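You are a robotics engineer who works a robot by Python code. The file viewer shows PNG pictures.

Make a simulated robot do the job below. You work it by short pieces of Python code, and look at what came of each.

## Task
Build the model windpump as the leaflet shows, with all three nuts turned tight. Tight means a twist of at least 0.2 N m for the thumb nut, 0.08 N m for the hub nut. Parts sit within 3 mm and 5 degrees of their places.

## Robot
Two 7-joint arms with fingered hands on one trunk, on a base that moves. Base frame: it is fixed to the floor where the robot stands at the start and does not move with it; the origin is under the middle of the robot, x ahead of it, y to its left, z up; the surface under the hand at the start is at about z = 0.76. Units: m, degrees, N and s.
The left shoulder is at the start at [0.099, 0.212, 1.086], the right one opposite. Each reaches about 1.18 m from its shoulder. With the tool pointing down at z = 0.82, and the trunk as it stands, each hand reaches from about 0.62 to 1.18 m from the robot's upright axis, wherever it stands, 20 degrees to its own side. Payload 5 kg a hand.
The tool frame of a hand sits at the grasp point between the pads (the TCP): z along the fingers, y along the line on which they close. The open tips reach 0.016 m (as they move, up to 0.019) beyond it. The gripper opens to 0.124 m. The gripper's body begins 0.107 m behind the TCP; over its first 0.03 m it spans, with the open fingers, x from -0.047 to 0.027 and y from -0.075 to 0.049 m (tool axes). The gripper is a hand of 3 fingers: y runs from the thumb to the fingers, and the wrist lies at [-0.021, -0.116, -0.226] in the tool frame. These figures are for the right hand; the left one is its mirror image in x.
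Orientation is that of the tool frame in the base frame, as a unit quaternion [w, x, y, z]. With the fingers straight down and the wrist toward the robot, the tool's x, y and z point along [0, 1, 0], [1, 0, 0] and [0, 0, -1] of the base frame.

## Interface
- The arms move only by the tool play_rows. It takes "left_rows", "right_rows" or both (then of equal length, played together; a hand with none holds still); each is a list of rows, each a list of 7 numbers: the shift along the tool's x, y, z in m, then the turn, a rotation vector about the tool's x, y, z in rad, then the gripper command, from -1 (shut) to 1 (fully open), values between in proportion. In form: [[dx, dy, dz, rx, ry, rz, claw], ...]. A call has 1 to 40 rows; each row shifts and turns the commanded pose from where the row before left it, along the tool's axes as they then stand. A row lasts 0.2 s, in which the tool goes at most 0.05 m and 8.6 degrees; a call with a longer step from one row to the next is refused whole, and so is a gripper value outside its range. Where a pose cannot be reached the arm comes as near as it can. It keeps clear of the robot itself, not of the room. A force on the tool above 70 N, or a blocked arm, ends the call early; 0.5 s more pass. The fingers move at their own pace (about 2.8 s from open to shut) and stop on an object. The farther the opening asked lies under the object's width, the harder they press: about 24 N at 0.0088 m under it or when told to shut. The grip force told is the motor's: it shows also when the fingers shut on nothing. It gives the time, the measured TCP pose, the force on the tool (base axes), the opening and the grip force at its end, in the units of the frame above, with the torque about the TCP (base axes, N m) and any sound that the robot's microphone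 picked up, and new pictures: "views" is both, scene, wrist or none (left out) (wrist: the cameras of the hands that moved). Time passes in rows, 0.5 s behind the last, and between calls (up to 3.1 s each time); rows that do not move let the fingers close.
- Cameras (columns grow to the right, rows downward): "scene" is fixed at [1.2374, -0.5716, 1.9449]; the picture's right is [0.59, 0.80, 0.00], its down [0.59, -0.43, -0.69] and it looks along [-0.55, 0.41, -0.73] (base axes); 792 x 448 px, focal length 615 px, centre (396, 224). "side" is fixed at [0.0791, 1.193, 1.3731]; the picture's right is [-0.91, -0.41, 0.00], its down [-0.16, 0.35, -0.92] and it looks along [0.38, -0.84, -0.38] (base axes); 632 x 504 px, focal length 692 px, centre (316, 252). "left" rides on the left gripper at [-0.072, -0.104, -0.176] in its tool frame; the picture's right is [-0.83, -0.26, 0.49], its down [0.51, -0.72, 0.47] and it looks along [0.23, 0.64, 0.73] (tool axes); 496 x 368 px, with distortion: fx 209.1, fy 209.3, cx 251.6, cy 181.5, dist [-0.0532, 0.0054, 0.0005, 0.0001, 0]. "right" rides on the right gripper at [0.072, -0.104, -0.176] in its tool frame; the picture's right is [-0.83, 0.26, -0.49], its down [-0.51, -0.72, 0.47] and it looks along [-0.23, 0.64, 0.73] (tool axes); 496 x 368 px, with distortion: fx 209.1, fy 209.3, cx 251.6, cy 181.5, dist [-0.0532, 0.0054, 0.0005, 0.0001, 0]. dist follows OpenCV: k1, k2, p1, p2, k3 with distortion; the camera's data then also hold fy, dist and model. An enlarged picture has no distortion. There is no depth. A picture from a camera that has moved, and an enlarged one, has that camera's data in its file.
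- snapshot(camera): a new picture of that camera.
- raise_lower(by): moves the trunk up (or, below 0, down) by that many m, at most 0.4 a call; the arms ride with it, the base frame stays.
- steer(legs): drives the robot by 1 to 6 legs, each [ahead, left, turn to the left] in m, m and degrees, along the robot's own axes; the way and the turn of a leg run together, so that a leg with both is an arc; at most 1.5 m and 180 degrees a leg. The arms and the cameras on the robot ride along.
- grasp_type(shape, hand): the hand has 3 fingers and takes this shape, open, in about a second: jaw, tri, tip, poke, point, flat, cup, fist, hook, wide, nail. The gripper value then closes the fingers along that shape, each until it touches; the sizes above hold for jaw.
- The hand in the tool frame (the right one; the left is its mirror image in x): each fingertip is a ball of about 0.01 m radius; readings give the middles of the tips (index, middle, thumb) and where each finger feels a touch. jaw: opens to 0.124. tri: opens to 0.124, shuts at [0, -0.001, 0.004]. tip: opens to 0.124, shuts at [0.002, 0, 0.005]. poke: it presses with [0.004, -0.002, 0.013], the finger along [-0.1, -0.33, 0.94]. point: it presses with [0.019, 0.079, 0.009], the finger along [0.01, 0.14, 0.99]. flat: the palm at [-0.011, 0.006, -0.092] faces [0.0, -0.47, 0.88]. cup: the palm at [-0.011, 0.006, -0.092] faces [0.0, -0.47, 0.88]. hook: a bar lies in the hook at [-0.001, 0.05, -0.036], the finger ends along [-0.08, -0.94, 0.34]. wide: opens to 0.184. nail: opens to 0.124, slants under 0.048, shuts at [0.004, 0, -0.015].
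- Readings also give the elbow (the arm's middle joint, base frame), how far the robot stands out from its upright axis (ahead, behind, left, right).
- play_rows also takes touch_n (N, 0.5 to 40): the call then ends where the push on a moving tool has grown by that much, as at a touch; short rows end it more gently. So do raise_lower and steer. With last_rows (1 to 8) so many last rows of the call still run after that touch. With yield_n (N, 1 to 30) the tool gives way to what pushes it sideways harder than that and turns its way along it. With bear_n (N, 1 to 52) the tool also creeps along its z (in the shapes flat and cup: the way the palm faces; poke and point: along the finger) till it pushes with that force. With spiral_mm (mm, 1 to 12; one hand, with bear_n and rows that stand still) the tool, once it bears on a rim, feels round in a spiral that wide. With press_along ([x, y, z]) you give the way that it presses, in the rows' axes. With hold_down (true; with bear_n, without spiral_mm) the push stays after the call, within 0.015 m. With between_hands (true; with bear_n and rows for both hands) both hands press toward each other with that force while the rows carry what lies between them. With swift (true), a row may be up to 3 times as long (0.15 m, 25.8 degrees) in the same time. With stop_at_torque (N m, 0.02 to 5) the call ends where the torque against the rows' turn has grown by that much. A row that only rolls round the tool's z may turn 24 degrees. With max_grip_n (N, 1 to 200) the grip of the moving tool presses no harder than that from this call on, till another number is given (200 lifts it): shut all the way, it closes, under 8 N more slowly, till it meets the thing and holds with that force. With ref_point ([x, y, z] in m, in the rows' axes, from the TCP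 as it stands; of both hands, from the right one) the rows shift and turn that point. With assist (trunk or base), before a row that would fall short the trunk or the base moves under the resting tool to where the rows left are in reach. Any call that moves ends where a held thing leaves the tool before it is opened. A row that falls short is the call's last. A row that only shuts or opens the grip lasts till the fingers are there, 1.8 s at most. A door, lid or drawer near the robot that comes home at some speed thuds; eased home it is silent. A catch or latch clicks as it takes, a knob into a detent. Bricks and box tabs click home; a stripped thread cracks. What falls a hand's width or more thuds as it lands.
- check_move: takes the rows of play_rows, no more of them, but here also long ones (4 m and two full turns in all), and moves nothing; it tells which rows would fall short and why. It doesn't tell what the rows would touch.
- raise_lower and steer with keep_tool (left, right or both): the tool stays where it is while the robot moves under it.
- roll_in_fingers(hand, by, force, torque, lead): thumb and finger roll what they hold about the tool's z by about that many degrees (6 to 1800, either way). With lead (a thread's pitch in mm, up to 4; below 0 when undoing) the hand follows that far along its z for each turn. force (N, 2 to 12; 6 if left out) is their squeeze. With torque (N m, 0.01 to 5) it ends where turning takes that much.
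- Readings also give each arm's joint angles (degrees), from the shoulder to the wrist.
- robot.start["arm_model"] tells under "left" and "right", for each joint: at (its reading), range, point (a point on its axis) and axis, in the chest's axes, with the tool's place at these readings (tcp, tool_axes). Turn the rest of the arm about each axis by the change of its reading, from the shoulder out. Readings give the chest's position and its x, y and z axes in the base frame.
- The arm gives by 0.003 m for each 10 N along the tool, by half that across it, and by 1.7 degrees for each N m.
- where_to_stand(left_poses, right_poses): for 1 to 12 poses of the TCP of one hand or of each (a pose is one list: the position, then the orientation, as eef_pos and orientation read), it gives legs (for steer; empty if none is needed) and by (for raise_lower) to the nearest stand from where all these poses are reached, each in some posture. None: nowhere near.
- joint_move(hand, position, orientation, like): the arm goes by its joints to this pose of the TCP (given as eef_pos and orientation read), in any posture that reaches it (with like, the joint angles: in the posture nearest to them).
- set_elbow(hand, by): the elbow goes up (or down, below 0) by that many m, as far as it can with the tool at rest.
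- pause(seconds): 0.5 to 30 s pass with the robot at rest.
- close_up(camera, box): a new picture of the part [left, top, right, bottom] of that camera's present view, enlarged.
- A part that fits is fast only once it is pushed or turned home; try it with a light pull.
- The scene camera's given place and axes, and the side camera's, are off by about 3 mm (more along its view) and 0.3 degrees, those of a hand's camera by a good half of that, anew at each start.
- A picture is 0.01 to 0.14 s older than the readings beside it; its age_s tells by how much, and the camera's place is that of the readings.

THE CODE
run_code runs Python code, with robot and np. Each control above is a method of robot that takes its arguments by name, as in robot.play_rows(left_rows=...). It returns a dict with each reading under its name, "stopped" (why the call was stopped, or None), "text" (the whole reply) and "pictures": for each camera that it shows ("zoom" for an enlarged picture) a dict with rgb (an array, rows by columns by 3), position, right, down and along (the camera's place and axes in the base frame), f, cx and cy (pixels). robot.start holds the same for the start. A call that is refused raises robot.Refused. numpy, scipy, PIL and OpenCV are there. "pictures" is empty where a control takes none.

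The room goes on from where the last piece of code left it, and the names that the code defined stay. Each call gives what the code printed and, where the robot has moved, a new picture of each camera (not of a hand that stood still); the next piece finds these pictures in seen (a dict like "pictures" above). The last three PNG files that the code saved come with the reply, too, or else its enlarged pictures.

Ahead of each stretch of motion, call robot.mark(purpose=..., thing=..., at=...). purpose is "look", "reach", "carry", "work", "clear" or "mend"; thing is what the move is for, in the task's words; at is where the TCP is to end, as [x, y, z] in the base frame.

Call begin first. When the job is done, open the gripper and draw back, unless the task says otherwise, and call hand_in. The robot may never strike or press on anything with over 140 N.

Request:
begin()

```text
The code runs in /workdir/runs/start0.
t: 0.0
left_eef_pos: [0.7892, 0.35, 0.9859]
left_orientation: [0.0, 0.707, 0.707, 0.0]
left_force: [0.9, 0.5, 0.2]
left_torque: [0.03, -0.01, -0.01]
left_opening: 0.1237
left_grasp_force: 0.0
left_shape: jaw
left_fingertips: [[-0.0089, 0.0712, 0.0042], [0.0169, 0.0713, 0.0046], [-0.0003, -0.0715, 0.0022]]
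left_joint angles: [86.1, 32.6, -7.1, 106.3, 36.4, -112.4, 15.8]
left_elbow: [0.4295, 0.4671, 0.8507]
right_eef_pos: [0.6468, -0.2489, 1.0289]
right_orientation: [0.0, 0.707, 0.707, 0.001]
right_force: [-0.3, 0.6, 0.1]
right_torque: [-0.03, -0.01, 0.01]
right_opening: 0.1237
right_grasp_force: 0.0
right_shape: jaw
right_fingertips: [[0.0089, 0.0707, 0.0038], [-0.0164, 0.0703, 0.0051], [-0.0006, -0.0723, 0.0015]]
right_joint angles: [103.2, 56.3, -37.2, 128.2, -114.5, 105.6, -126.1]
right_elbow: [0.3727, -0.5957, 1.0017]
trunk travel left (down, up): [-0.275, 0.288]
robot x, y, heading: [0.0012, -0.0004, 0.1]
stands out: [0.885, 0.297, 0.553, 0.692]
chest position: [0.0823, -0.0001, 1.0984]
chest axes: [[0.8074, 0.0, -0.59], [0.0, 1.0, 0.0], [0.59, 0.0, 0.8074]]
at 0 s; pictures: scene, right, left, side
```

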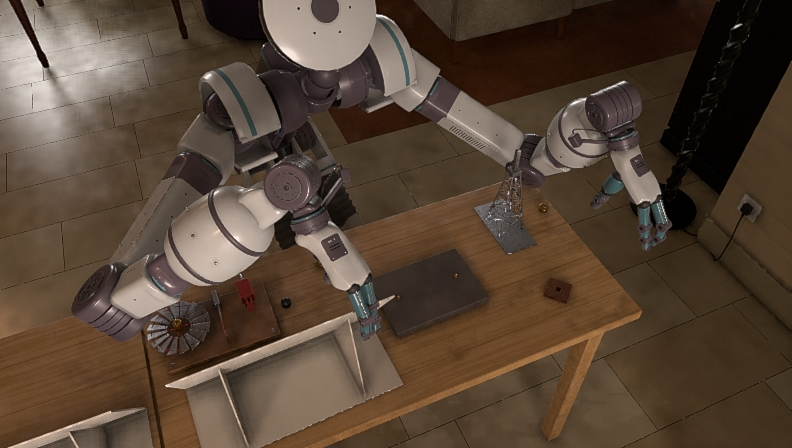

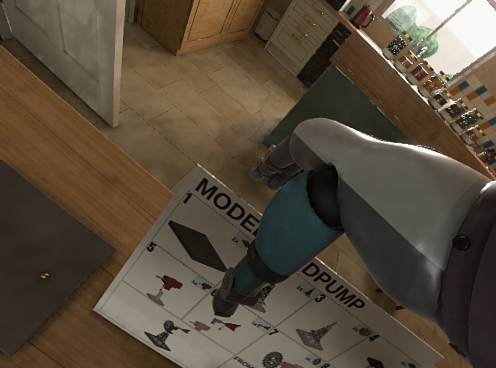

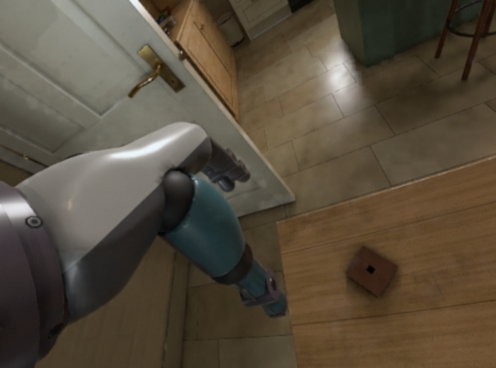

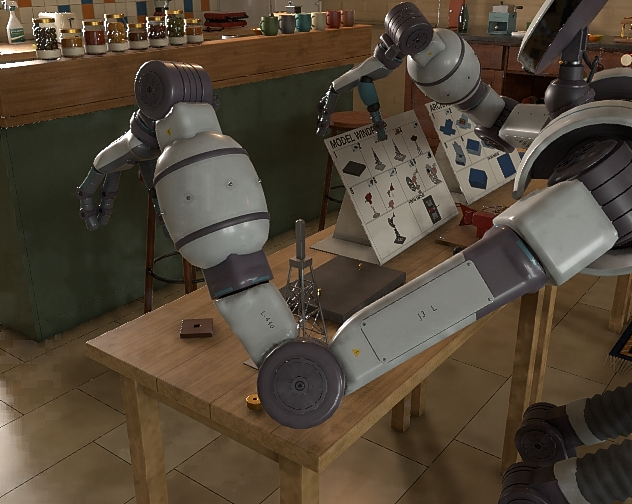

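```python
from PIL import Image
import cv2
def save(p,name):
    Image.fromarray(np.asarray(p['rgb']).astype('uint8')).save(name)
def cu(cam,box,name):
    r=robot.close_up(camera=cam,box=box)
    p=r['pictures']['zoom']; save(p,name); return p
print(robot.start.keys())
print({k:(v if k!='rgb' else None) for k,v in robot.start['pictures']['scene'].items()})
a=cu('side',[320,105,465,265],'a.png')
print({k:(v if k!='rgb' else v.shape) for k,v in a.items()})
b=cu('right',[90,160,450,368],'b.png')
c=cu('scene',[130,250,330,390],'c.png')
print(robot.start['arm_model'])
```

```text
dict_keys(['stopped', 'text', 't', 'left_eef_pos', 'left_orientation', 'left_force', 'left_torque', 'left_opening', 'left_grasp_force', 'left_shape', 'left_fingertips', 'left_joint angles', 'left_elbow', 'right_eef_pos', 'right_orientation', 'right_force', 'right_torque', 'right_opening', 'right_grasp_force', 'right_shape', 'right_fingertips', 'right_joint angles', 'right_elbow', 'trunk travel left (down, up)', 'robot x, y, heading', 'stands out', 'chest position', 'chest axes', 'pictures', 'arm_model'])
{'position': array([ 1.2374, -0.5716,  1.9449]), 'right': array([0.594 , 0.8044, 0.    ]), 'down': array([ 0.5857, -0.4325, -0.6855]), 'along': array([-0.5514,  0.4072, -0.7281]), 'f': 615.4, 'cx': 396.0, 'cy': 224.0, 'age_s': 0.055, 'rgb': None}
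{'position': array([0.0791, 1.193 , 1.3731]), 'right': array([-0.9107, -0.4131,  0.    ]), 'down': array([-0.1572,  0.3466, -0.9248]), 'along': array([ 0.382 , -0.8422, -0.3806]), 'f': 2180.9, 'cx': 75.0, 'cy': 463.0, 'age_s': 0.031, 'rgb': (504, 632, 3)}
{'left': {'at': [86.1, 32.61, -7.13, 106.32, 36.43, -112.43, 15.81], 'range': [[-66.0, 170.0], [-23.0, 147.0], [-147.0, 147.0], [2.0, 144.0], [-164.0, 164.0], [-115.0, 115.0], [-172.0, 172.0]], 'point': [[0.02, 0.1279, 0.0], [0.02, 0.2117, 0.0], [0.1406, 0.2891, -0.0082], [0.4269, 0.4658, 0.008], [0.442, 0.4477, 0.1519], [0.4098, 0.3721, 0.4407], [0.4624, 0.3721, 0.4248]], 'axis': [[0.0, -1.0, 0.0], [0.068, 0.0, 0.9977], [-0.8404, -0.5389, 0.0573], [0.5251, -0.8359, -0.1601], [0.1074, 0.2517, -0.9618], [-0.0789, -0.9622, -0.2607], [-0.9571, 0.0, 0.2898]], 'slides': [False, False, False, False, False, False, False], 'tcp': [0.6363, 0.3508, 0.3269], 'tool_axes': [[0.0, 1.0, 0.0], [0.8074, 0.0001, 0.5899], [0.5899, 0.0, -0.8074]]}, 'right': {'at': [103.23, 56.35, -37.16, 128.23, -114.46, 105.58, -126.15], 'range': [[-66.0, 170.0], [-23.0, 147.0], [-147.0, 147.0], [2.0, 144.0], [-164.0, 164.0], [-115.0, 115.0], [-172.0, 172.0]], 'point': [[0.02, -0.128, 0.0], [0.02, -0.2117, 0.0], [0.0975, -0.3312, 0.0182], [0.2891, -0.5979, 0.0927], [0.2981, -0.504, 0.2038], [0.2703, -0.2704, 0.3904], [0.323, -0.2704, 0.3745]], 'axis': [[0.0, -1.0, 0.0], [0.2288, 0.0, -0.9735], [0.5395, -0.8324, 0.1268], [-0.784, -0.4416, 0.4363], [-0.0925, 0.778, 0.6214], [-0.2342, 0.5895, -0.7731], [0.9571, 0.0001, -0.2898]], 'slides': [False, False, False, False, False, False, False], 'tcp': [0.4969, -0.249, 0.2766], 'tool_axes': [[-0.0002, 1.0, -0.0003], [0.8074, 0.0004, 0.5899], [0.5899, -0.0001, -0.8074]]}}
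at 0 s; pictures: a.png, b.png, c.png
```

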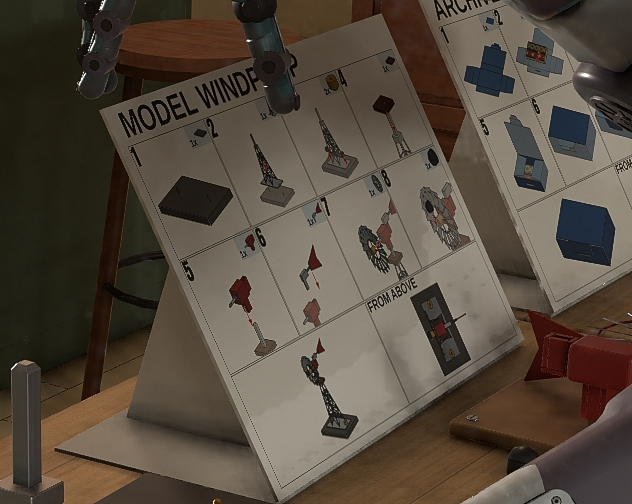

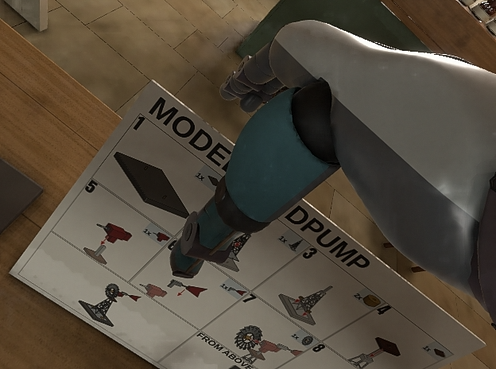

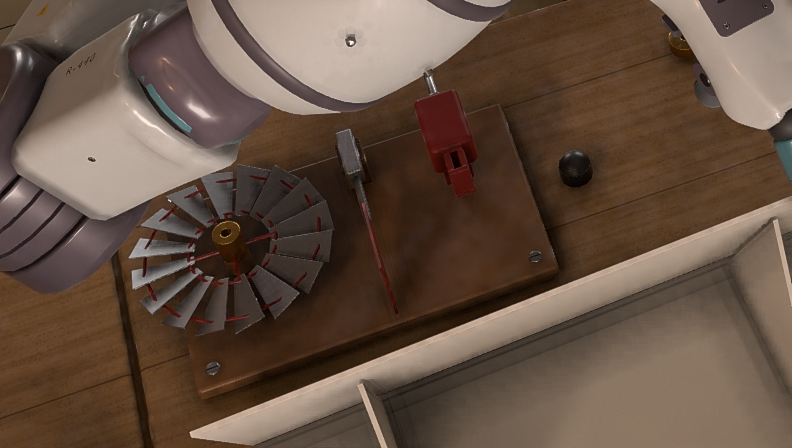

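```python
def cus(cam,boxes,name,ncol=2,gain=1.5):
    ims=[];ps=[]
    for b in boxes:
        p=robot.close_up(camera=cam,box=b)['pictures']['zoom']; ps.append(p)
        ims.append(np.clip(np.asarray(p['rgb']).astype(float)*gain,0,255).astype('uint8'))
    while len(ims)%ncol: ims.append(ims[0]*0)
    rows=[np.hstack(ims[i:i+ncol]) for i in range(0,len(ims),ncol)]
    Image.fromarray(np.vstack(rows)).save(name)
    return ps
_=cus('side',[[335,130,390,175],[370,120,425,165],[355,170,410,215],[390,155,445,200]],'a.png')
_=cus('side',[[370,205,425,250],[405,185,460,230]],'b.png')
_=cus('right',[[130,260,260,356],[240,280,370,368],[300,290,430,368],[180,290,290,368]],'c.png')
```

```text
at 0 s; pictures: a.png, b.png, c.png
```

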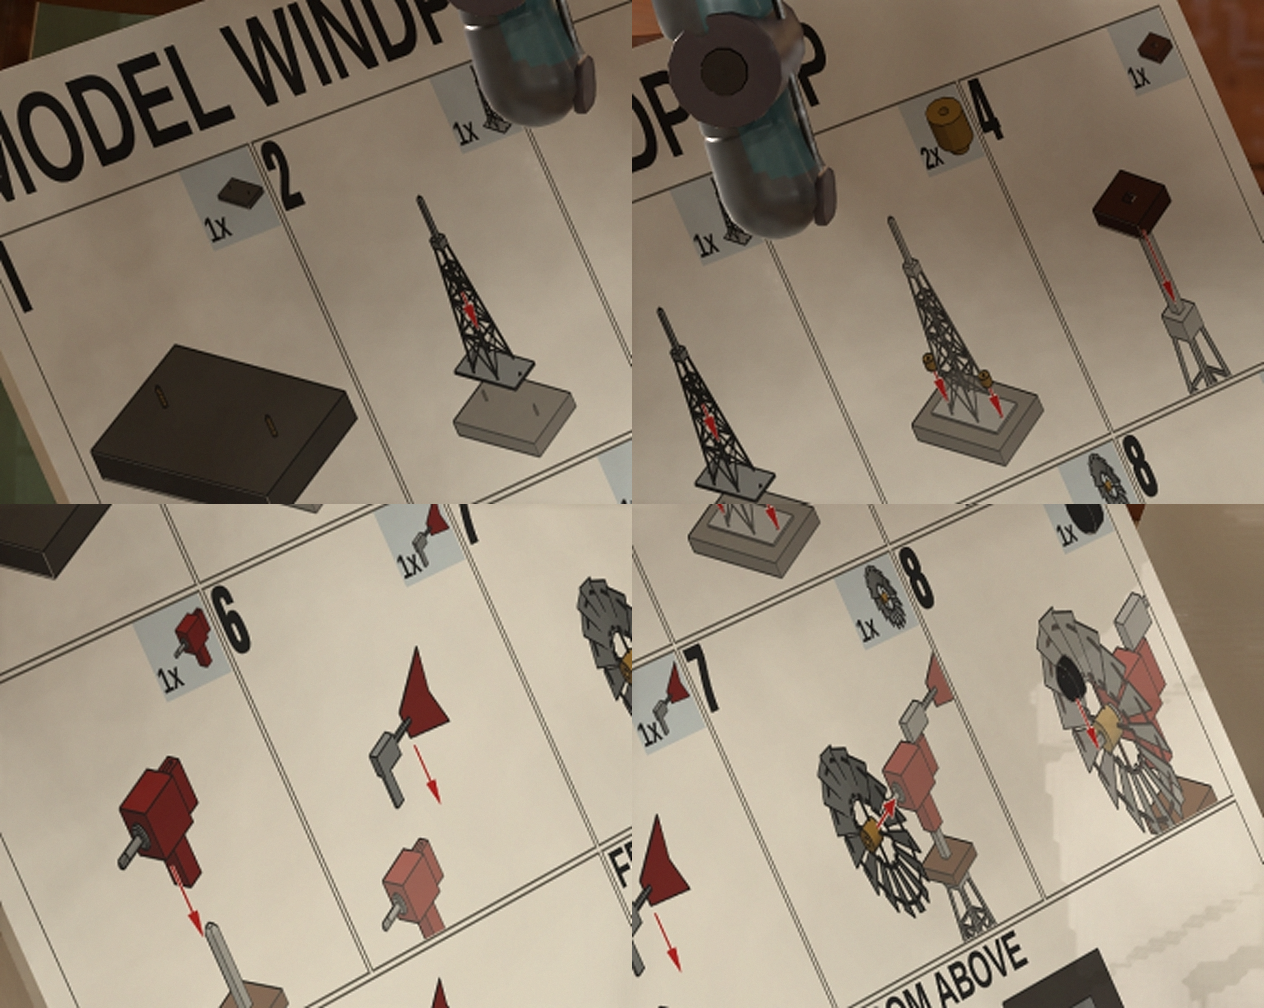

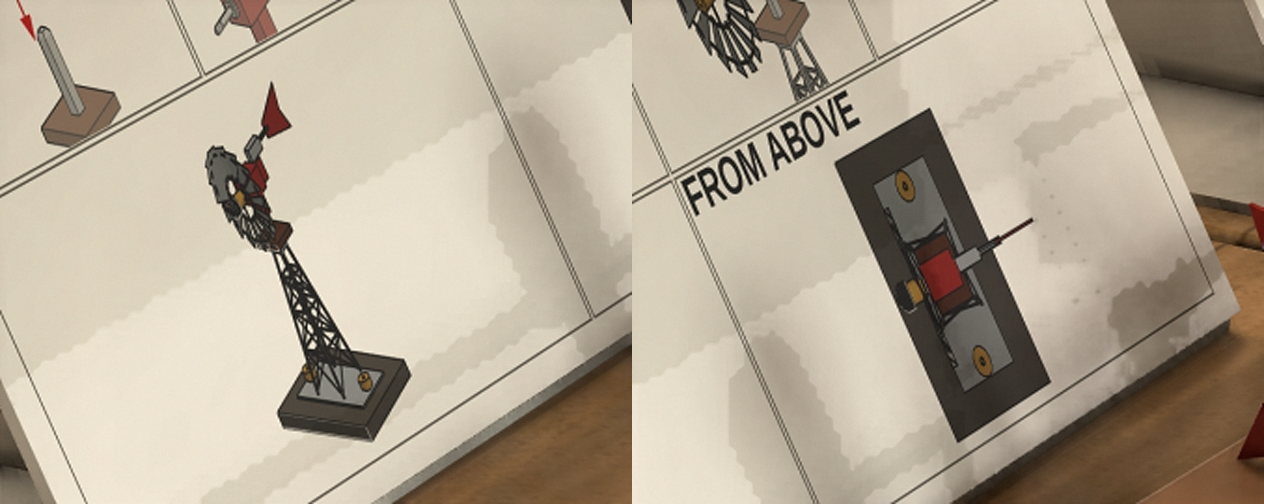

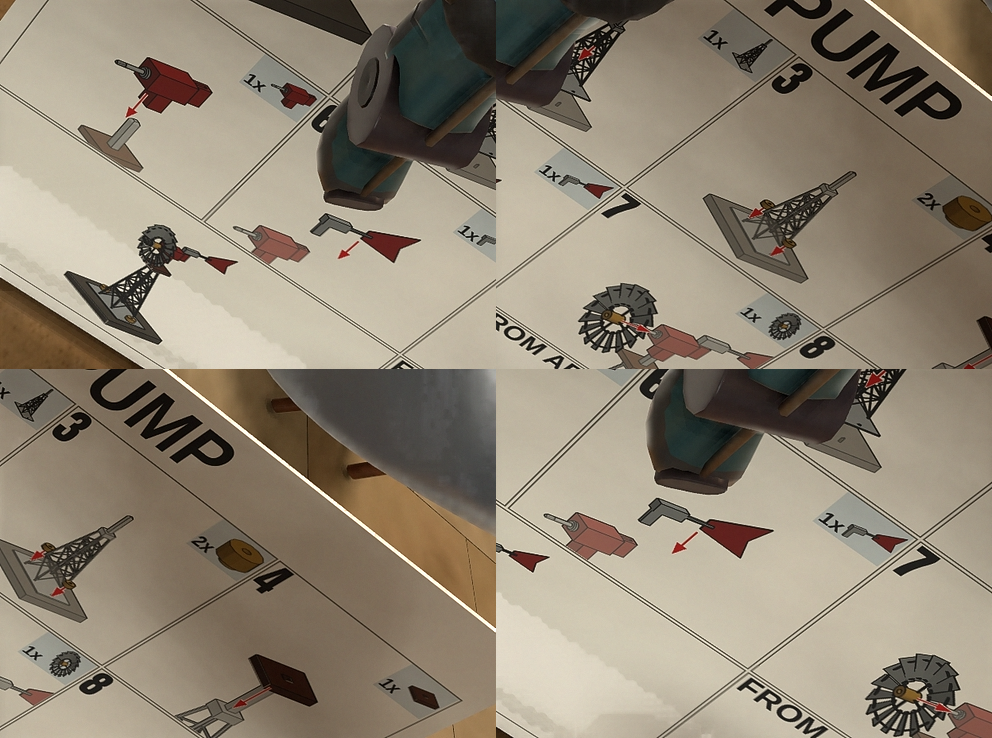

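```python
_=cus('scene',[[460,160,590,260],[370,240,500,340],[520,265,600,315],[520,190,570,225]],'a.png')
_=cus('side',[[260,210,360,350],[300,240,420,330],[170,305,230,350],[230,380,280,420]],'b.png')
_=cus('scene',[[140,295,225,365],[200,265,285,345],[270,285,305,315],[300,245,345,285]],'c.png')
```

```text
at 0 s; pictures: a.png, b.png, c.png
```

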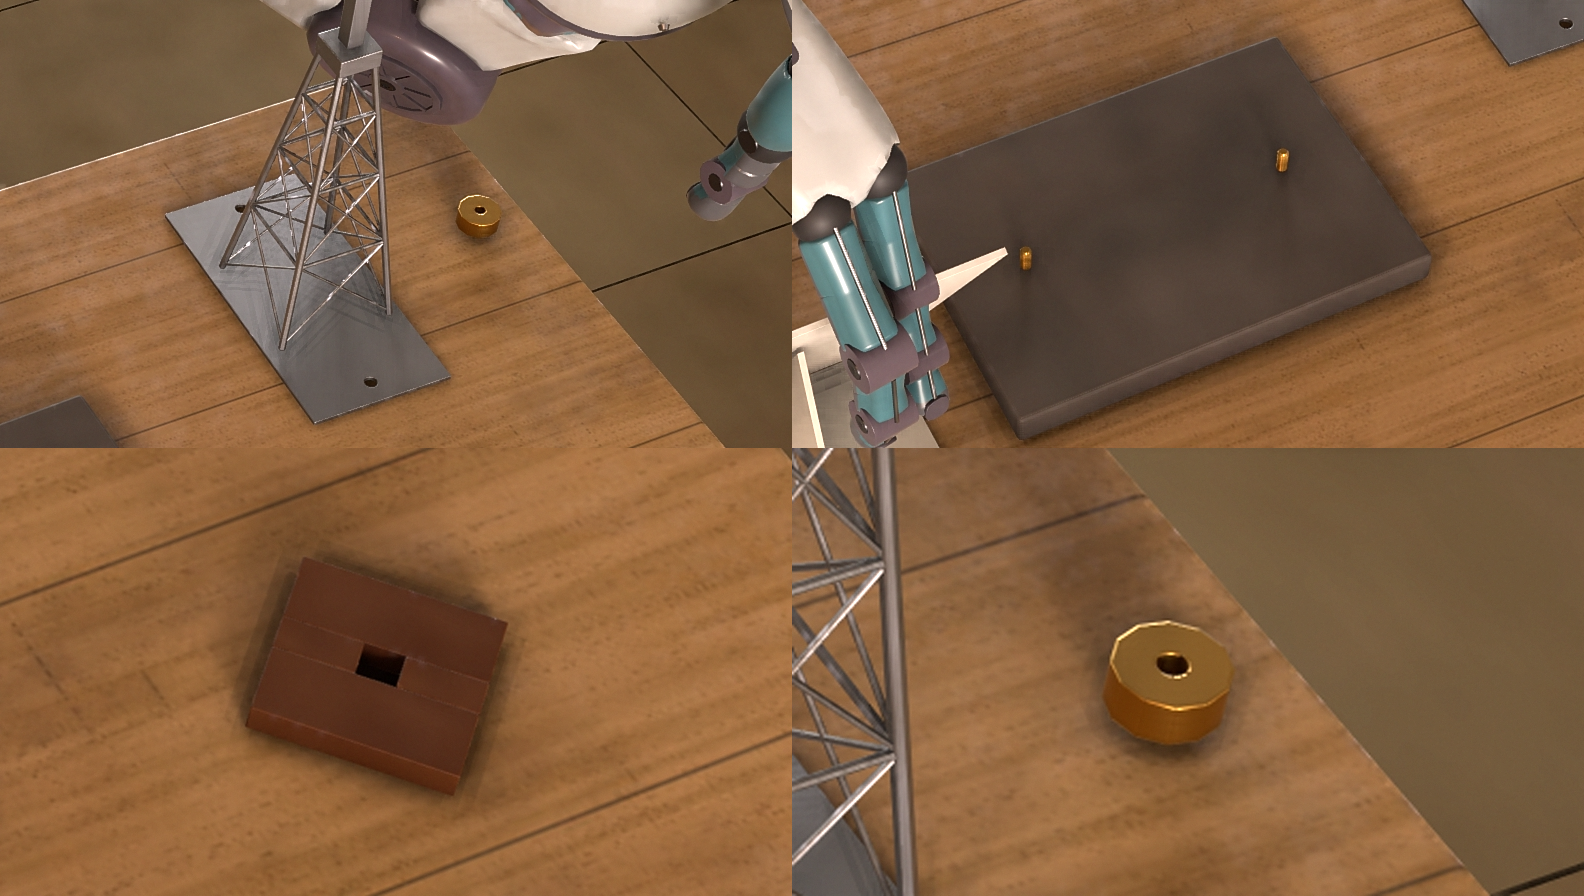

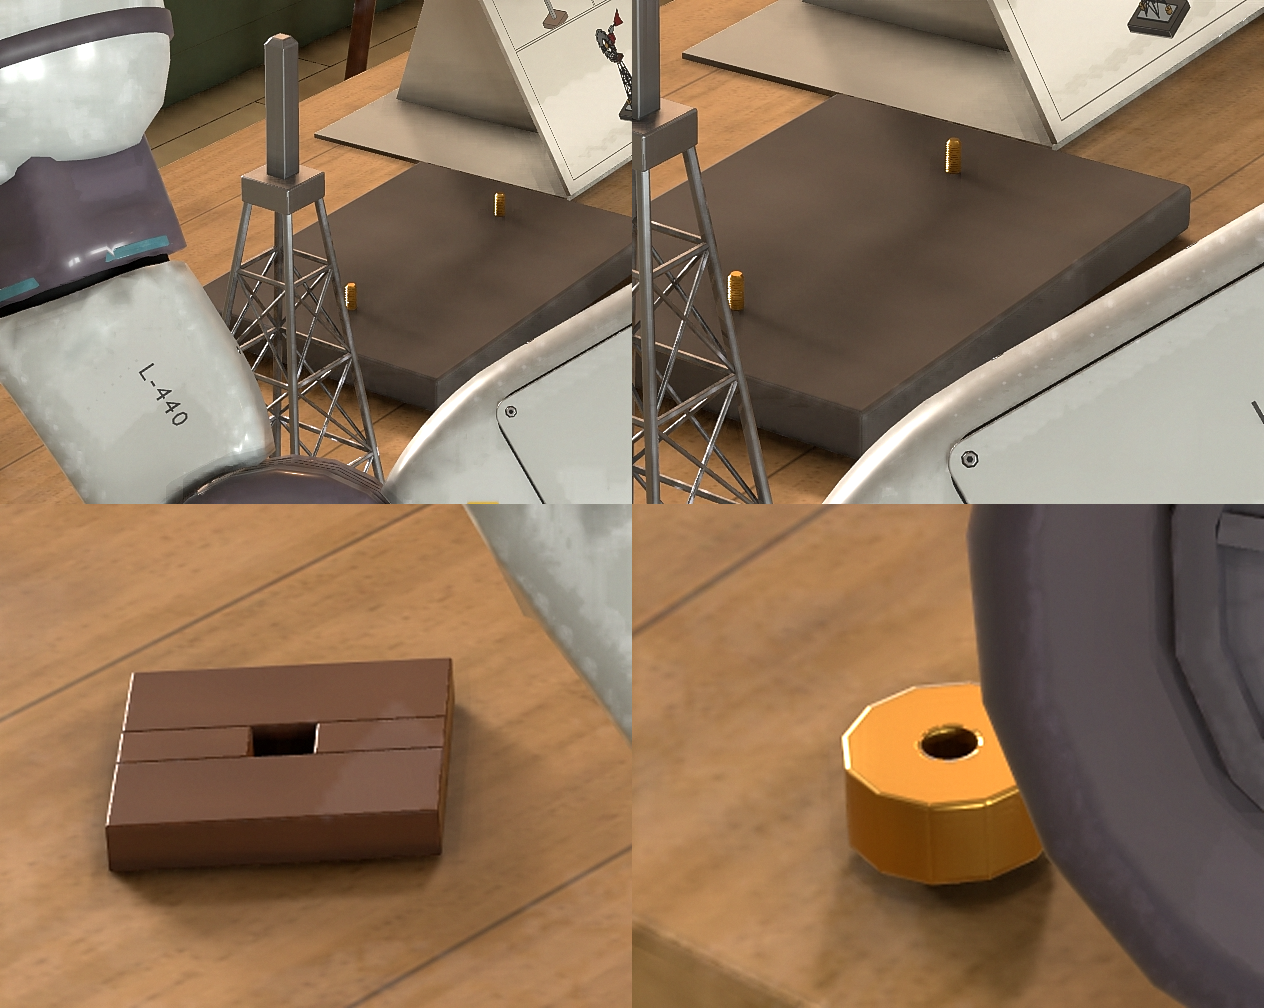

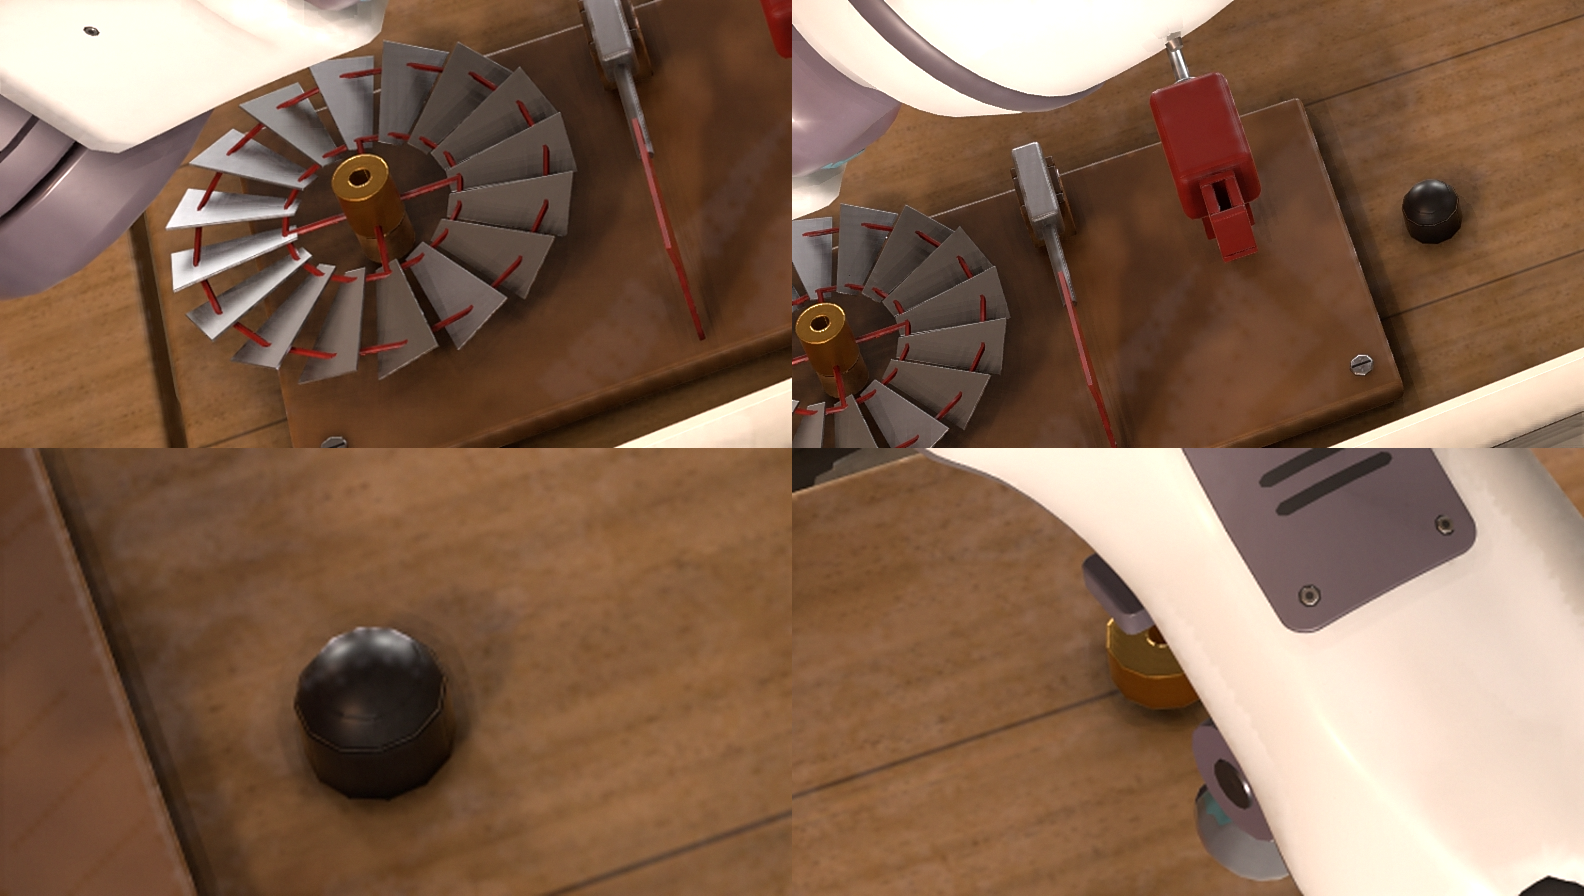

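```python
from scipy.spatial.transform import Rotation as Rot
from scipy.optimize import least_squares
from PIL import ImageDraw
np.set_printoptions(precision=4,suppress=True,linewidth=160)
PICS={}
STATE={'r':robot.start}
def q2R(q): return Rot.from_quat([q[1],q[2],q[3],q[0]]).as_matrix()
def R2q(R):
    x=Rot.from_matrix(R).as_quat(); return [float(x[3]),float(x[0]),float(x[1]),float(x[2])]
def zoom(cam,box,key):
    r=robot.close_up(camera=cam,box=[int(round(b)) for b in box]); p=dict(r['pictures']['zoom']); p['cam']=cam
    PICS[key]=p; return p
def sheet(keys,name,ncol=2,gain=1.4,marks=None):
    ims=[]
    for k in keys:
        p=PICS[k]
        a=np.asarray(p['rgb']).astype(float)/255
        a=np.clip((a**0.8)*gain/1.2,0,1)
        im=Image.fromarray((a*255).astype('uint8')); d=ImageDraw.Draw(im)
        d.text((4,4),str(k),fill=(255,255,0))
        if marks: marks(k,d)
        ims.append(im)
    W=max(i.size[0] for i in ims);H=max(i.size[1] for i in ims)
    nr=(len(ims)+ncol-1)//ncol
    S=Image.new('RGB',(W*min(ncol,len(ims)),H*nr))
    for i,im in enumerate(ims): S.paste(im,((i%ncol)*W,(i//ncol)*H))
    S.save(name)
r=robot.snapshot(camera='right'); print(r.keys()); print({k:v for k,v in r['pictures']['right'].items() if k!='rgb'})
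zoom('scene',[370,240,500,340],'s_base'); zoom('scene',[460,190,570,260],'s_tplate'); zoom('scene',[490,135,550,200],'s_ttop'); zoom('scene',[520,265,600,315],'s_plat')
zoom('side',[300,240,420,330],'d_base'); zoom('side',[270,210,335,280],'d_ttop'); zoom('side',[170,305,230,350],'d_plat'); zoom('side',[230,340,330,420],'d_nut')
zoom('right',[0,200,130,360],'r_base'); zoom('left',[330,235,420,305],'l_plat')
print({k:v for k,v in PICS['r_base'].items() if k!='rgb'})
sheet(['s_base','s_tplate','s_ttop','s_plat'],'a.png')
sheet(['d_base','d_ttop','d_plat','d_nut'],'b.png')
sheet(['r_base','l_plat'],'c.png')
```

```text
dict_keys(['stopped', 'text', 'taken', 'pictures'])
{'position': array([ 0.5418, -0.1759,  1.2055]), 'right': array([ 0.2619, -0.8302,  0.4922]), 'down': array([-0.7212, -0.5072, -0.4718]), 'along': array([ 0.6413, -0.2314, -0.7315]), 'f': 209.1, 'cx': 251.6, 'cy': 181.5, 'fy': 209.3, 'dist': array([-0.0532,  0.0054,  0.0005,  0.0001,  0.    ]), 'model': 'radial', 'age_s': 0.054}
{'position': array([ 0.5418, -0.1759,  1.2055]), 'right': array([ 0.2619, -0.8302,  0.4922]), 'down': array([-0.7212, -0.5072, -0.4718]), 'along': array([ 0.6413, -0.2314, -0.7315]), 'f': 428.6, 'cx': 579.3, 'cy': -38.6, 'age_s': 0.054, 'cam': 'right'}
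at 0 s; pictures: a.png, b.png, c.png
```

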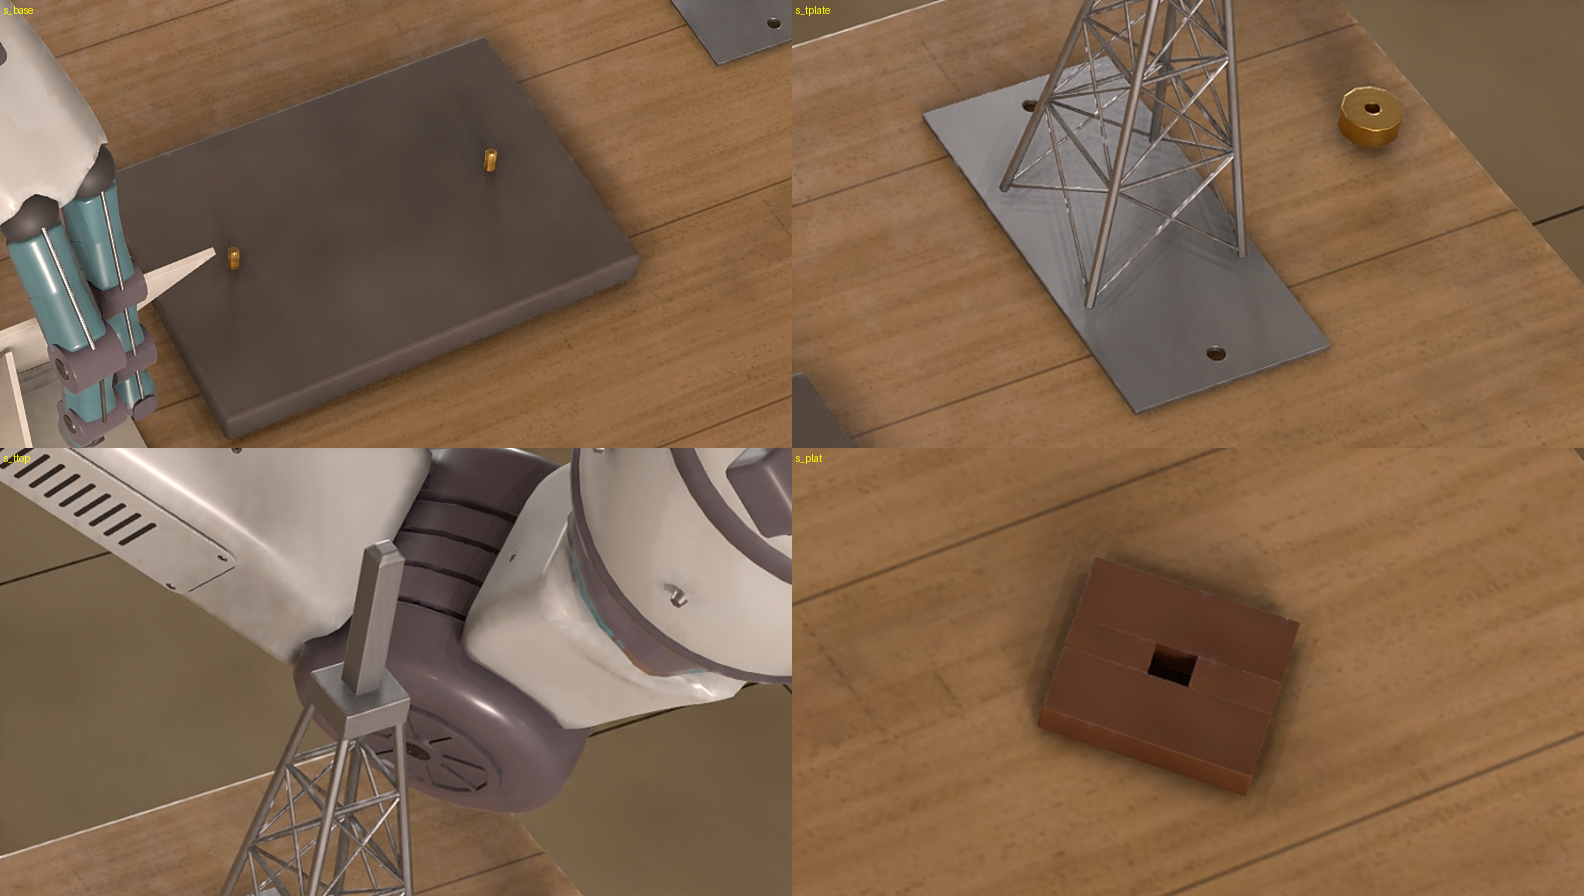

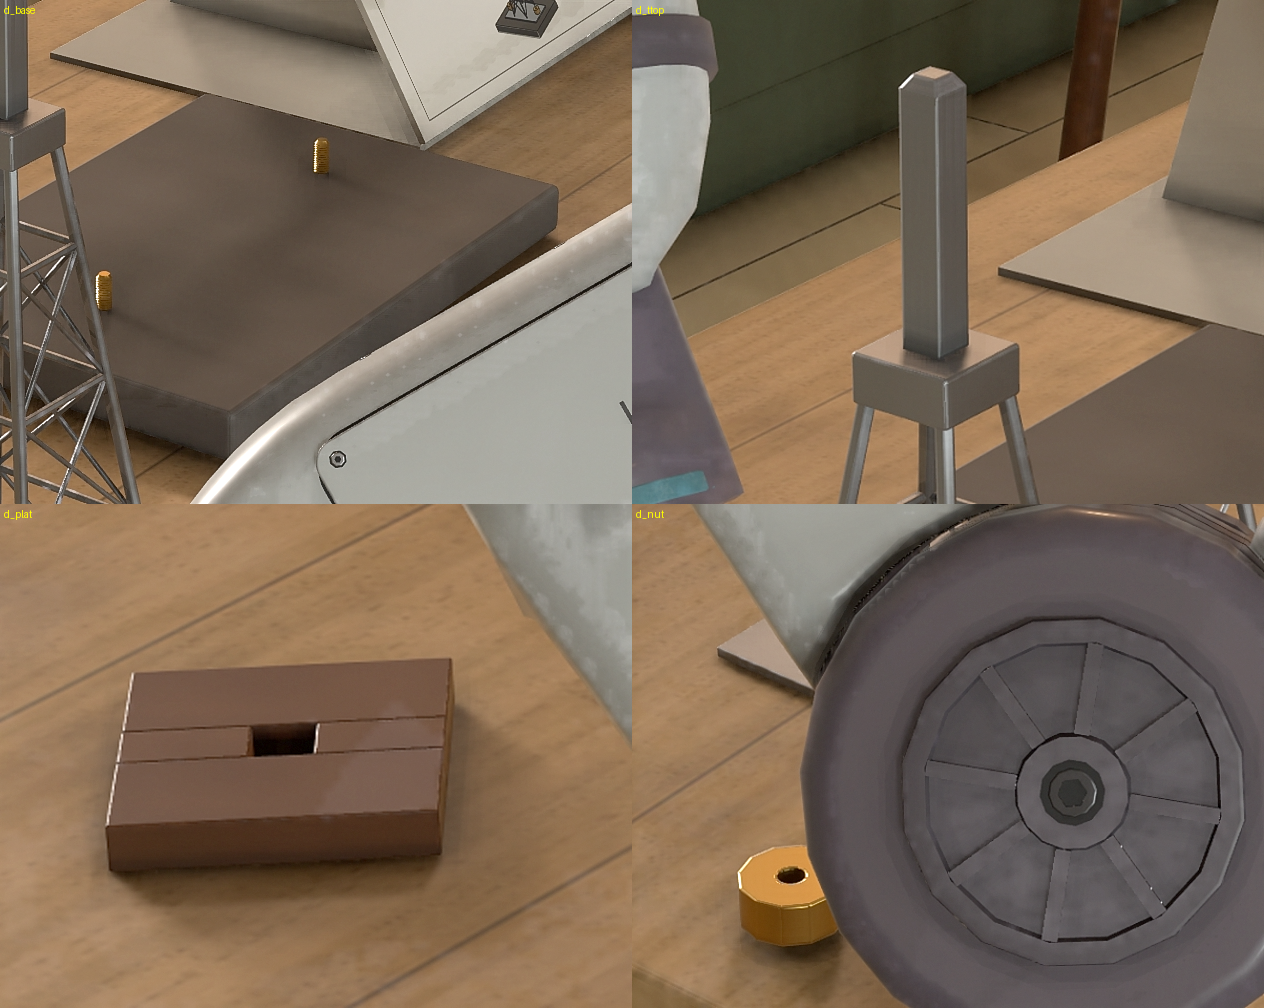

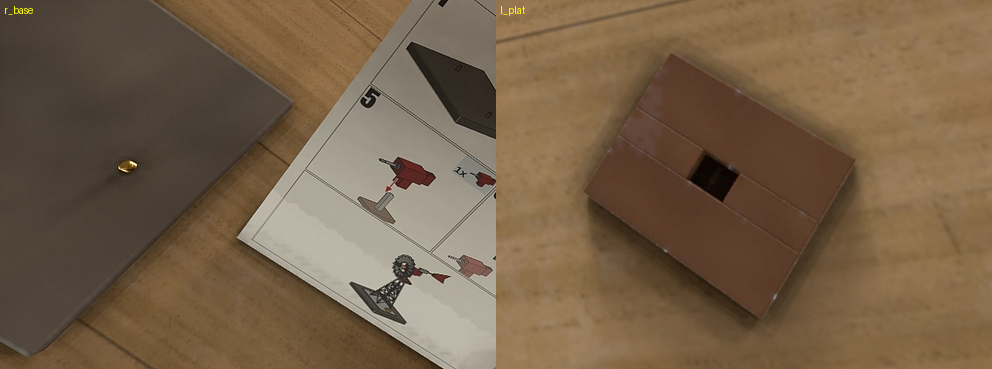

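```python
CAMS=['scene','side','left','right']
CORR={c:np.zeros(6) for c in CAMS}
OBS=[]   # (pic,pt,u,v,sigma)
KNOWN={} # pt->(xyz,sigma)
def campose(p,corr=None):
    c=(CORR if corr is None else corr)[p['cam']]
    R=np.array([p['right'],p['down'],p['along']],float).T
    U,_,Vt=np.linalg.svd(R); R=U@Vt
    return np.array(p['position'])+R@c[:3], R@Rot.from_rotvec(c[3:]).as_matrix()
def proj(k,X,corr=None):
    p=PICS[k]; o,R=campose(p,corr); v=(np.asarray(X,float)-o)@R
    return np.stack([p['cx']+p['f']*v[...,0]/v[...,2],p['cy']+p['f']*v[...,1]/v[...,2]],-1)
def ray(k,u,v):
    p=PICS[k]; o,R=campose(p); d=R@np.array([(u-p['cx'])/p['f'],(v-p['cy'])/p['f'],1]); return o,d/np.linalg.norm(d)
def onz(k,u,v,z):
    o,d=ray(k,u,v); return o+d*(z-o[2])/d[2]
def onplane(k,u,v,p0,n):
    o,d=ray(k,u,v); n=np.asarray(n,float); return o+d*((np.asarray(p0)-o)@n)/(d@n)
def tri(lst):
    A=np.zeros((3,3));b=np.zeros(3)
    for k,u,v in lst:
        o,d=ray(k,u,v); M=np.eye(3)-np.outer(d,d); A+=M;b+=M@o
    return np.linalg.solve(A,b)
def add(k,sig=1.5,**pts):
    for n,(u,v) in pts.items(): OBS.append((k,n,u,v,sig))
PT={}
def ba(verbose=True,extra=None):
    names=sorted({o[1] for o in OBS if sum(1 for q in OBS if q[1]==o[1])>=2 or o[1] in KNOWN})
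    X0=[KNOWN[n][0] if n in KNOWN else tri([(o[0],o[2],o[3]) for o in OBS if o[1]==n]) for n in names]
    idx={n:i for i,n in enumerate(names)}; ob=[o for o in OBS if o[1] in idx]
    def res(x):
        corr={c:x[6*i:6*i+6] for i,c in enumerate(CAMS)}; X=x[24:].reshape(-1,3); r=[]
        for k,n,u,v,s in ob: r+=list((proj(k,X[idx[n]],corr)-[u,v])/s)
        for c in CAMS:
            s=1 if c in('scene','side') else 0.55
            r+=list(corr[c]/(s*np.array([.002,.002,.004,.0035,.0035,.0035])))
        for n in KNOWN:
            if n in idx: r+=list((X[idx[n]]-KNOWN[n][0])/KNOWN[n][1])
        if extra: r+=extra({n:X[idx[n]] for n in names})
        return np.array(r)
    x0=np.r_[np.concatenate([CORR[c] for c in CAMS]),np.ravel(X0)]
    s=least_squares(res,x0,x_scale=0.001,loss='soft_l1',f_scale=2)
    for i,c in enumerate(CAMS): CORR[c]=s.x[6*i:6*i+6]
    cov=np.linalg.inv(s.jac.T@s.jac); sd=np.sqrt(np.diag(cov))[24:].reshape(-1,3)
    for n in names: PT[n]=s.x[24:].reshape(-1,3)[idx[n]]
    if verbose:
        for c in CAMS: print(c,CORR[c][:3]*1000,np.degrees(CORR[c][3:]))
        for n in names:
            if verbose is True or n in verbose: print(n,PT[n],'sd',np.round(sd[idx[n]]*1000,1),[(o[0],tuple(np.round(proj(o[0],PT[n])-o[2:4],1).tolist())) for o in ob if o[1]==n])
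add('s_base',sRt=(233.5,251),sRb=(234,267),sLt=(491,152),sLb=(489,168),leafTL=(214,250))
add('s_base',3,bNL=(485,39),bFR=(227,421),bFL=(638,254))
add('d_base',sRt=(321,141),sRb=(321,171),sLt=(104,273),sLb=(105,307),leafBL=(424,148))
add('d_base',3,bNL=(230,412),bNR=(558,186),bFR=(204,94))
add('r_base',sRt=(132,164),sRb=(123,169),leafBL=(238,238))
add('r_base',2,bFR=(293,103),bNR=(27,355))
add('s_plat',pA=(304,109),pB=(507,174),pC=(459,328),pD=(248,261))
add('d_plat',pA=(439,306),pB=(107,322),pC=(133,169),pD=(452,154))
add('l_plat',pC=(174,53),pD=(359,159),pA=(267,317),pB=(89,190))
add('s_ttop',ttop=(381,100),kNR=(311,226),kFL=(409,250),kFR=(345,271))
add('d_ttop',ttop=(301,73),kFL=(222,354),kNL=(314,377),kNR=(387,345))
add('s_tplate',n1=(581,108),tFL=(538,346))
add('d_nut',n1=(159,371),tFL=(86,147))
ba()
```

```text
scene [-0.0292 -0.0975 -0.218 ] [ 0.0464 -0.3166 -0.1804]
side [-1.6095  0.0471  1.1768] [-0.032  -0.0412  0.2541]
left [-0.0951  0.4928 -1.3353] [-0.0316  0.0123  0.0251]
right [0.3125 0.134  0.7124] [ 0.0034  0.0282 -0.0197]
bFR [ 0.6224 -0.1219  0.7796] sd [1.6 1.5 3. ] [('s_base', (0.8, 0.7)), ('d_base', (1.4, -0.2)), ('r_base', (-0.1, -0.5))]
bNL [0.5036 0.1424 0.7802] sd [1.6 2.  2.8] [('s_base', (-1.4, -0.7)), ('d_base', (-0.9, 0.2))]
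bNR [ 0.4575 -0.0889  0.7802] sd [1.5 1.6 2.9] [('d_base', (-1.1, 0.1)), ('r_base', (0.1, 0.5))]
kFL [0.5222 0.3206 0.9585] sd [1.3 1.3 2.1] [('s_ttop', (-0.4, -0.2)), ('d_ttop', (-0.3, 0.1))]
kNR [0.4923 0.3018 0.9583] sd [1.3 1.4 2.1] [('s_ttop', (-1.4, -0.6)), ('d_ttop', (-0.9, 0.2))]
leafBL [ 0.5323 -0.1448  0.7613] sd [1.4 1.5 3.1] [('d_base', (0.1, 0.0)), ('r_base', (-0.0, -0.2))]
n1 [0.5272 0.4343 0.7744] sd [1.3 1.4 2.5] [('s_tplate', (-0.7, -0.2)), ('d_nut', (-0.4, 0.0))]
pA [0.703  0.2771 0.7679] sd [1.3 1.2 2.4] [('s_plat', (-1.3, -0.0)), ('d_plat', (-0.0, -0.1)), ('l_plat', (-1.2, -0.2))]
pB [0.7513 0.3049 0.7681] sd [1.3 1.2 2.4] [('s_plat', (-0.0, 0.8)), ('d_plat', (0.0, -0.4)), ('l_plat', (-0.5, 1.1))]
pC [0.7788 0.2571 0.768 ] sd [1.4 1.2 2.5] [('s_plat', (0.4, -0.1)), ('d_plat', (-0.2, 0.1)), ('l_plat', (0.7, 0.1))]
pD [0.7307 0.2289 0.7676] sd [1.3 1.2 2.5] [('s_plat', (1.7, -0.3)), ('d_plat', (0.6, 0.4)), ('l_plat', (0.9, -0.5))]
sLb [0.5765 0.0851 0.781 ] sd [1.4 1.4 2.6] [('s_base', (-0.2, -0.1)), ('d_base', (-0.1, 0.0))]
sLt [0.5768 0.0851 0.7948] sd [1.3 1.3 2.6] [('s_base', (0.0, 0.0)), ('d_base', (0.0, -0.0))]
sRb [ 0.5471 -0.0622  0.7812] sd [1.4 1.4 2.8] [('s_base', (1.0, -3.8)), ('d_base', (0.9, 0.8)), ('r_base', (4.2, -0.5))]
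sRt [ 0.5491 -0.065   0.7935] sd [1.4 1.3 2.8] [('s_base', (-0.5, 3.0)), ('d_base', (-0.7, -0.8)), ('r_base', (-2.6, 0.7))]
tFL [0.6048 0.3349 0.761 ] sd [1.3 1.3 2.5] [('s_tplate', (-0.1, -0.0)), ('d_nut', (-0.0, 0.0))]
ttop [0.5074 0.3102 1.0207] sd [1.3 1.4 2. ] [('s_ttop', (1.4, 0.6)), ('d_ttop', (0.9, -0.2))]
at 0 s; pictures: none, as the robot has not moved
```

```python
OBS[:]=[o for o in OBS if not(o[0]=='r_base' and o[1] in('sRt','sRb'))]
add('r_base',2,sRt=(125,165),sRb=(130,168))
ba(['sRt','sRb','sLt','sLb'])
for n,uv in dict(NR=(131,117),FR=(344,411),FL=(538,346),hF=(424,353),hN=(238,105)).items(): print(n,onz('s_tplate',*uv,0.761))
print('leafTL',onplane('s_base',214,250,PT['leafBL'],[0.19,0.98,0]))
zoom('scene',[140,265,310,375],'s_tray'); zoom('scene',[300,245,345,285],'s_n2'); zoom('scene',[215,265,295,325],'s_head'); zoom('scene',[0,200,420,448],'s_wide')
zoom('side',[430,185,520,265],'d_tray'); zoom('side',[400,90,632,290],'d_wide')
sheet(['s_tray','s_n2','s_head','s_wide'],'a.png'); sheet(['d_tray','d_wide'],'b.png')
D=q2R([0,0.7071,0.7071,0])
def Rz(a): return Rot.from_euler('z',a,degrees=True).as_matrix()
def pose(p,R): return [float(x) for x in p]+R2q(R)
print(robot.where_to_stand(left_poses=[pose([0.507,0.31,0.955],Rz(34)@D),pose([0.563,0.01,1.0],Rz(-56)@D),pose([0.527,0.434,0.77],D),pose([0.577,0.085,0.79],Rz(-11)@D)],right_poses=[pose([0.43,-0.16,0.77],D),pose([0.548,-0.064,0.79],Rz(-11)@D)]))
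print(robot.check_move(left_rows=[[-0.04,-0.28,-0.05,0,0,0,1]]))
```

```text
scene [-0.0161 -0.1691 -0.1849] [ 0.0482 -0.3155 -0.1759]
side [-1.6181  0.0573  1.2827] [-0.0327 -0.0405  0.2646]
left [-0.1199  0.5215 -1.3478] [-0.0329  0.0112  0.027 ]
right [0.3502 0.144  0.839 ] [ 0.0008  0.0262 -0.02  ]
sLb [0.5765 0.0852 0.781 ] sd [1.4 1.3 2.6] [('s_base', (-0.1, -0.1)), ('d_base', (-0.1, 0.0))]
sLt [0.5768 0.0852 0.7949] sd [1.3 1.3 2.6] [('s_base', (0.1, 0.0)), ('d_base', (0.0, -0.0))]
sRb [ 0.5481 -0.0636  0.7807] sd [1.4 1.3 2.8] [('s_base', (-0.1, -0.6)), ('d_base', (-0.1, 0.2)), ('r_base', (0.7, -0.1))]
sRt [ 0.5481 -0.0635  0.7939] sd [1.4 1.3 2.8] [('s_base', (0.6, 0.2)), ('d_base', (0.3, -0.1)), ('r_base', (0.2, 0.4))]
NR [0.4106 0.2887 0.761 ]
FR [0.584  0.2488 0.761 ]
FL [0.6047 0.335  0.761 ]
hF [0.5805 0.2956 0.761 ]
hN [0.432 0.33  0.761]
leafTL [ 0.6846 -0.1743  1.0307]
{'stopped': None, 'text': 'legs: []\nby: 0.2', 'legs': [], 'by': 0.2, 'pictures': {}}
{'stopped': None, 'text': 'every row is in reach\nleft fingertips at the last pose, as now bent (base frame): [[0.58, 0.302, 1.033], [0.58, 0.327, 1.032], [0.437, 0.311, 1.035]]', 'every row is in reach': '', 'left fingertips at the last pose, as now bent (base frame)': [[0.58, 0.302, 1.033], [0.58, 0.327, 1.032], [0.437, 0.311, 1.035]], 'pictures': {}}
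at 0 s; pictures: scene, side, a.png, b.png
```

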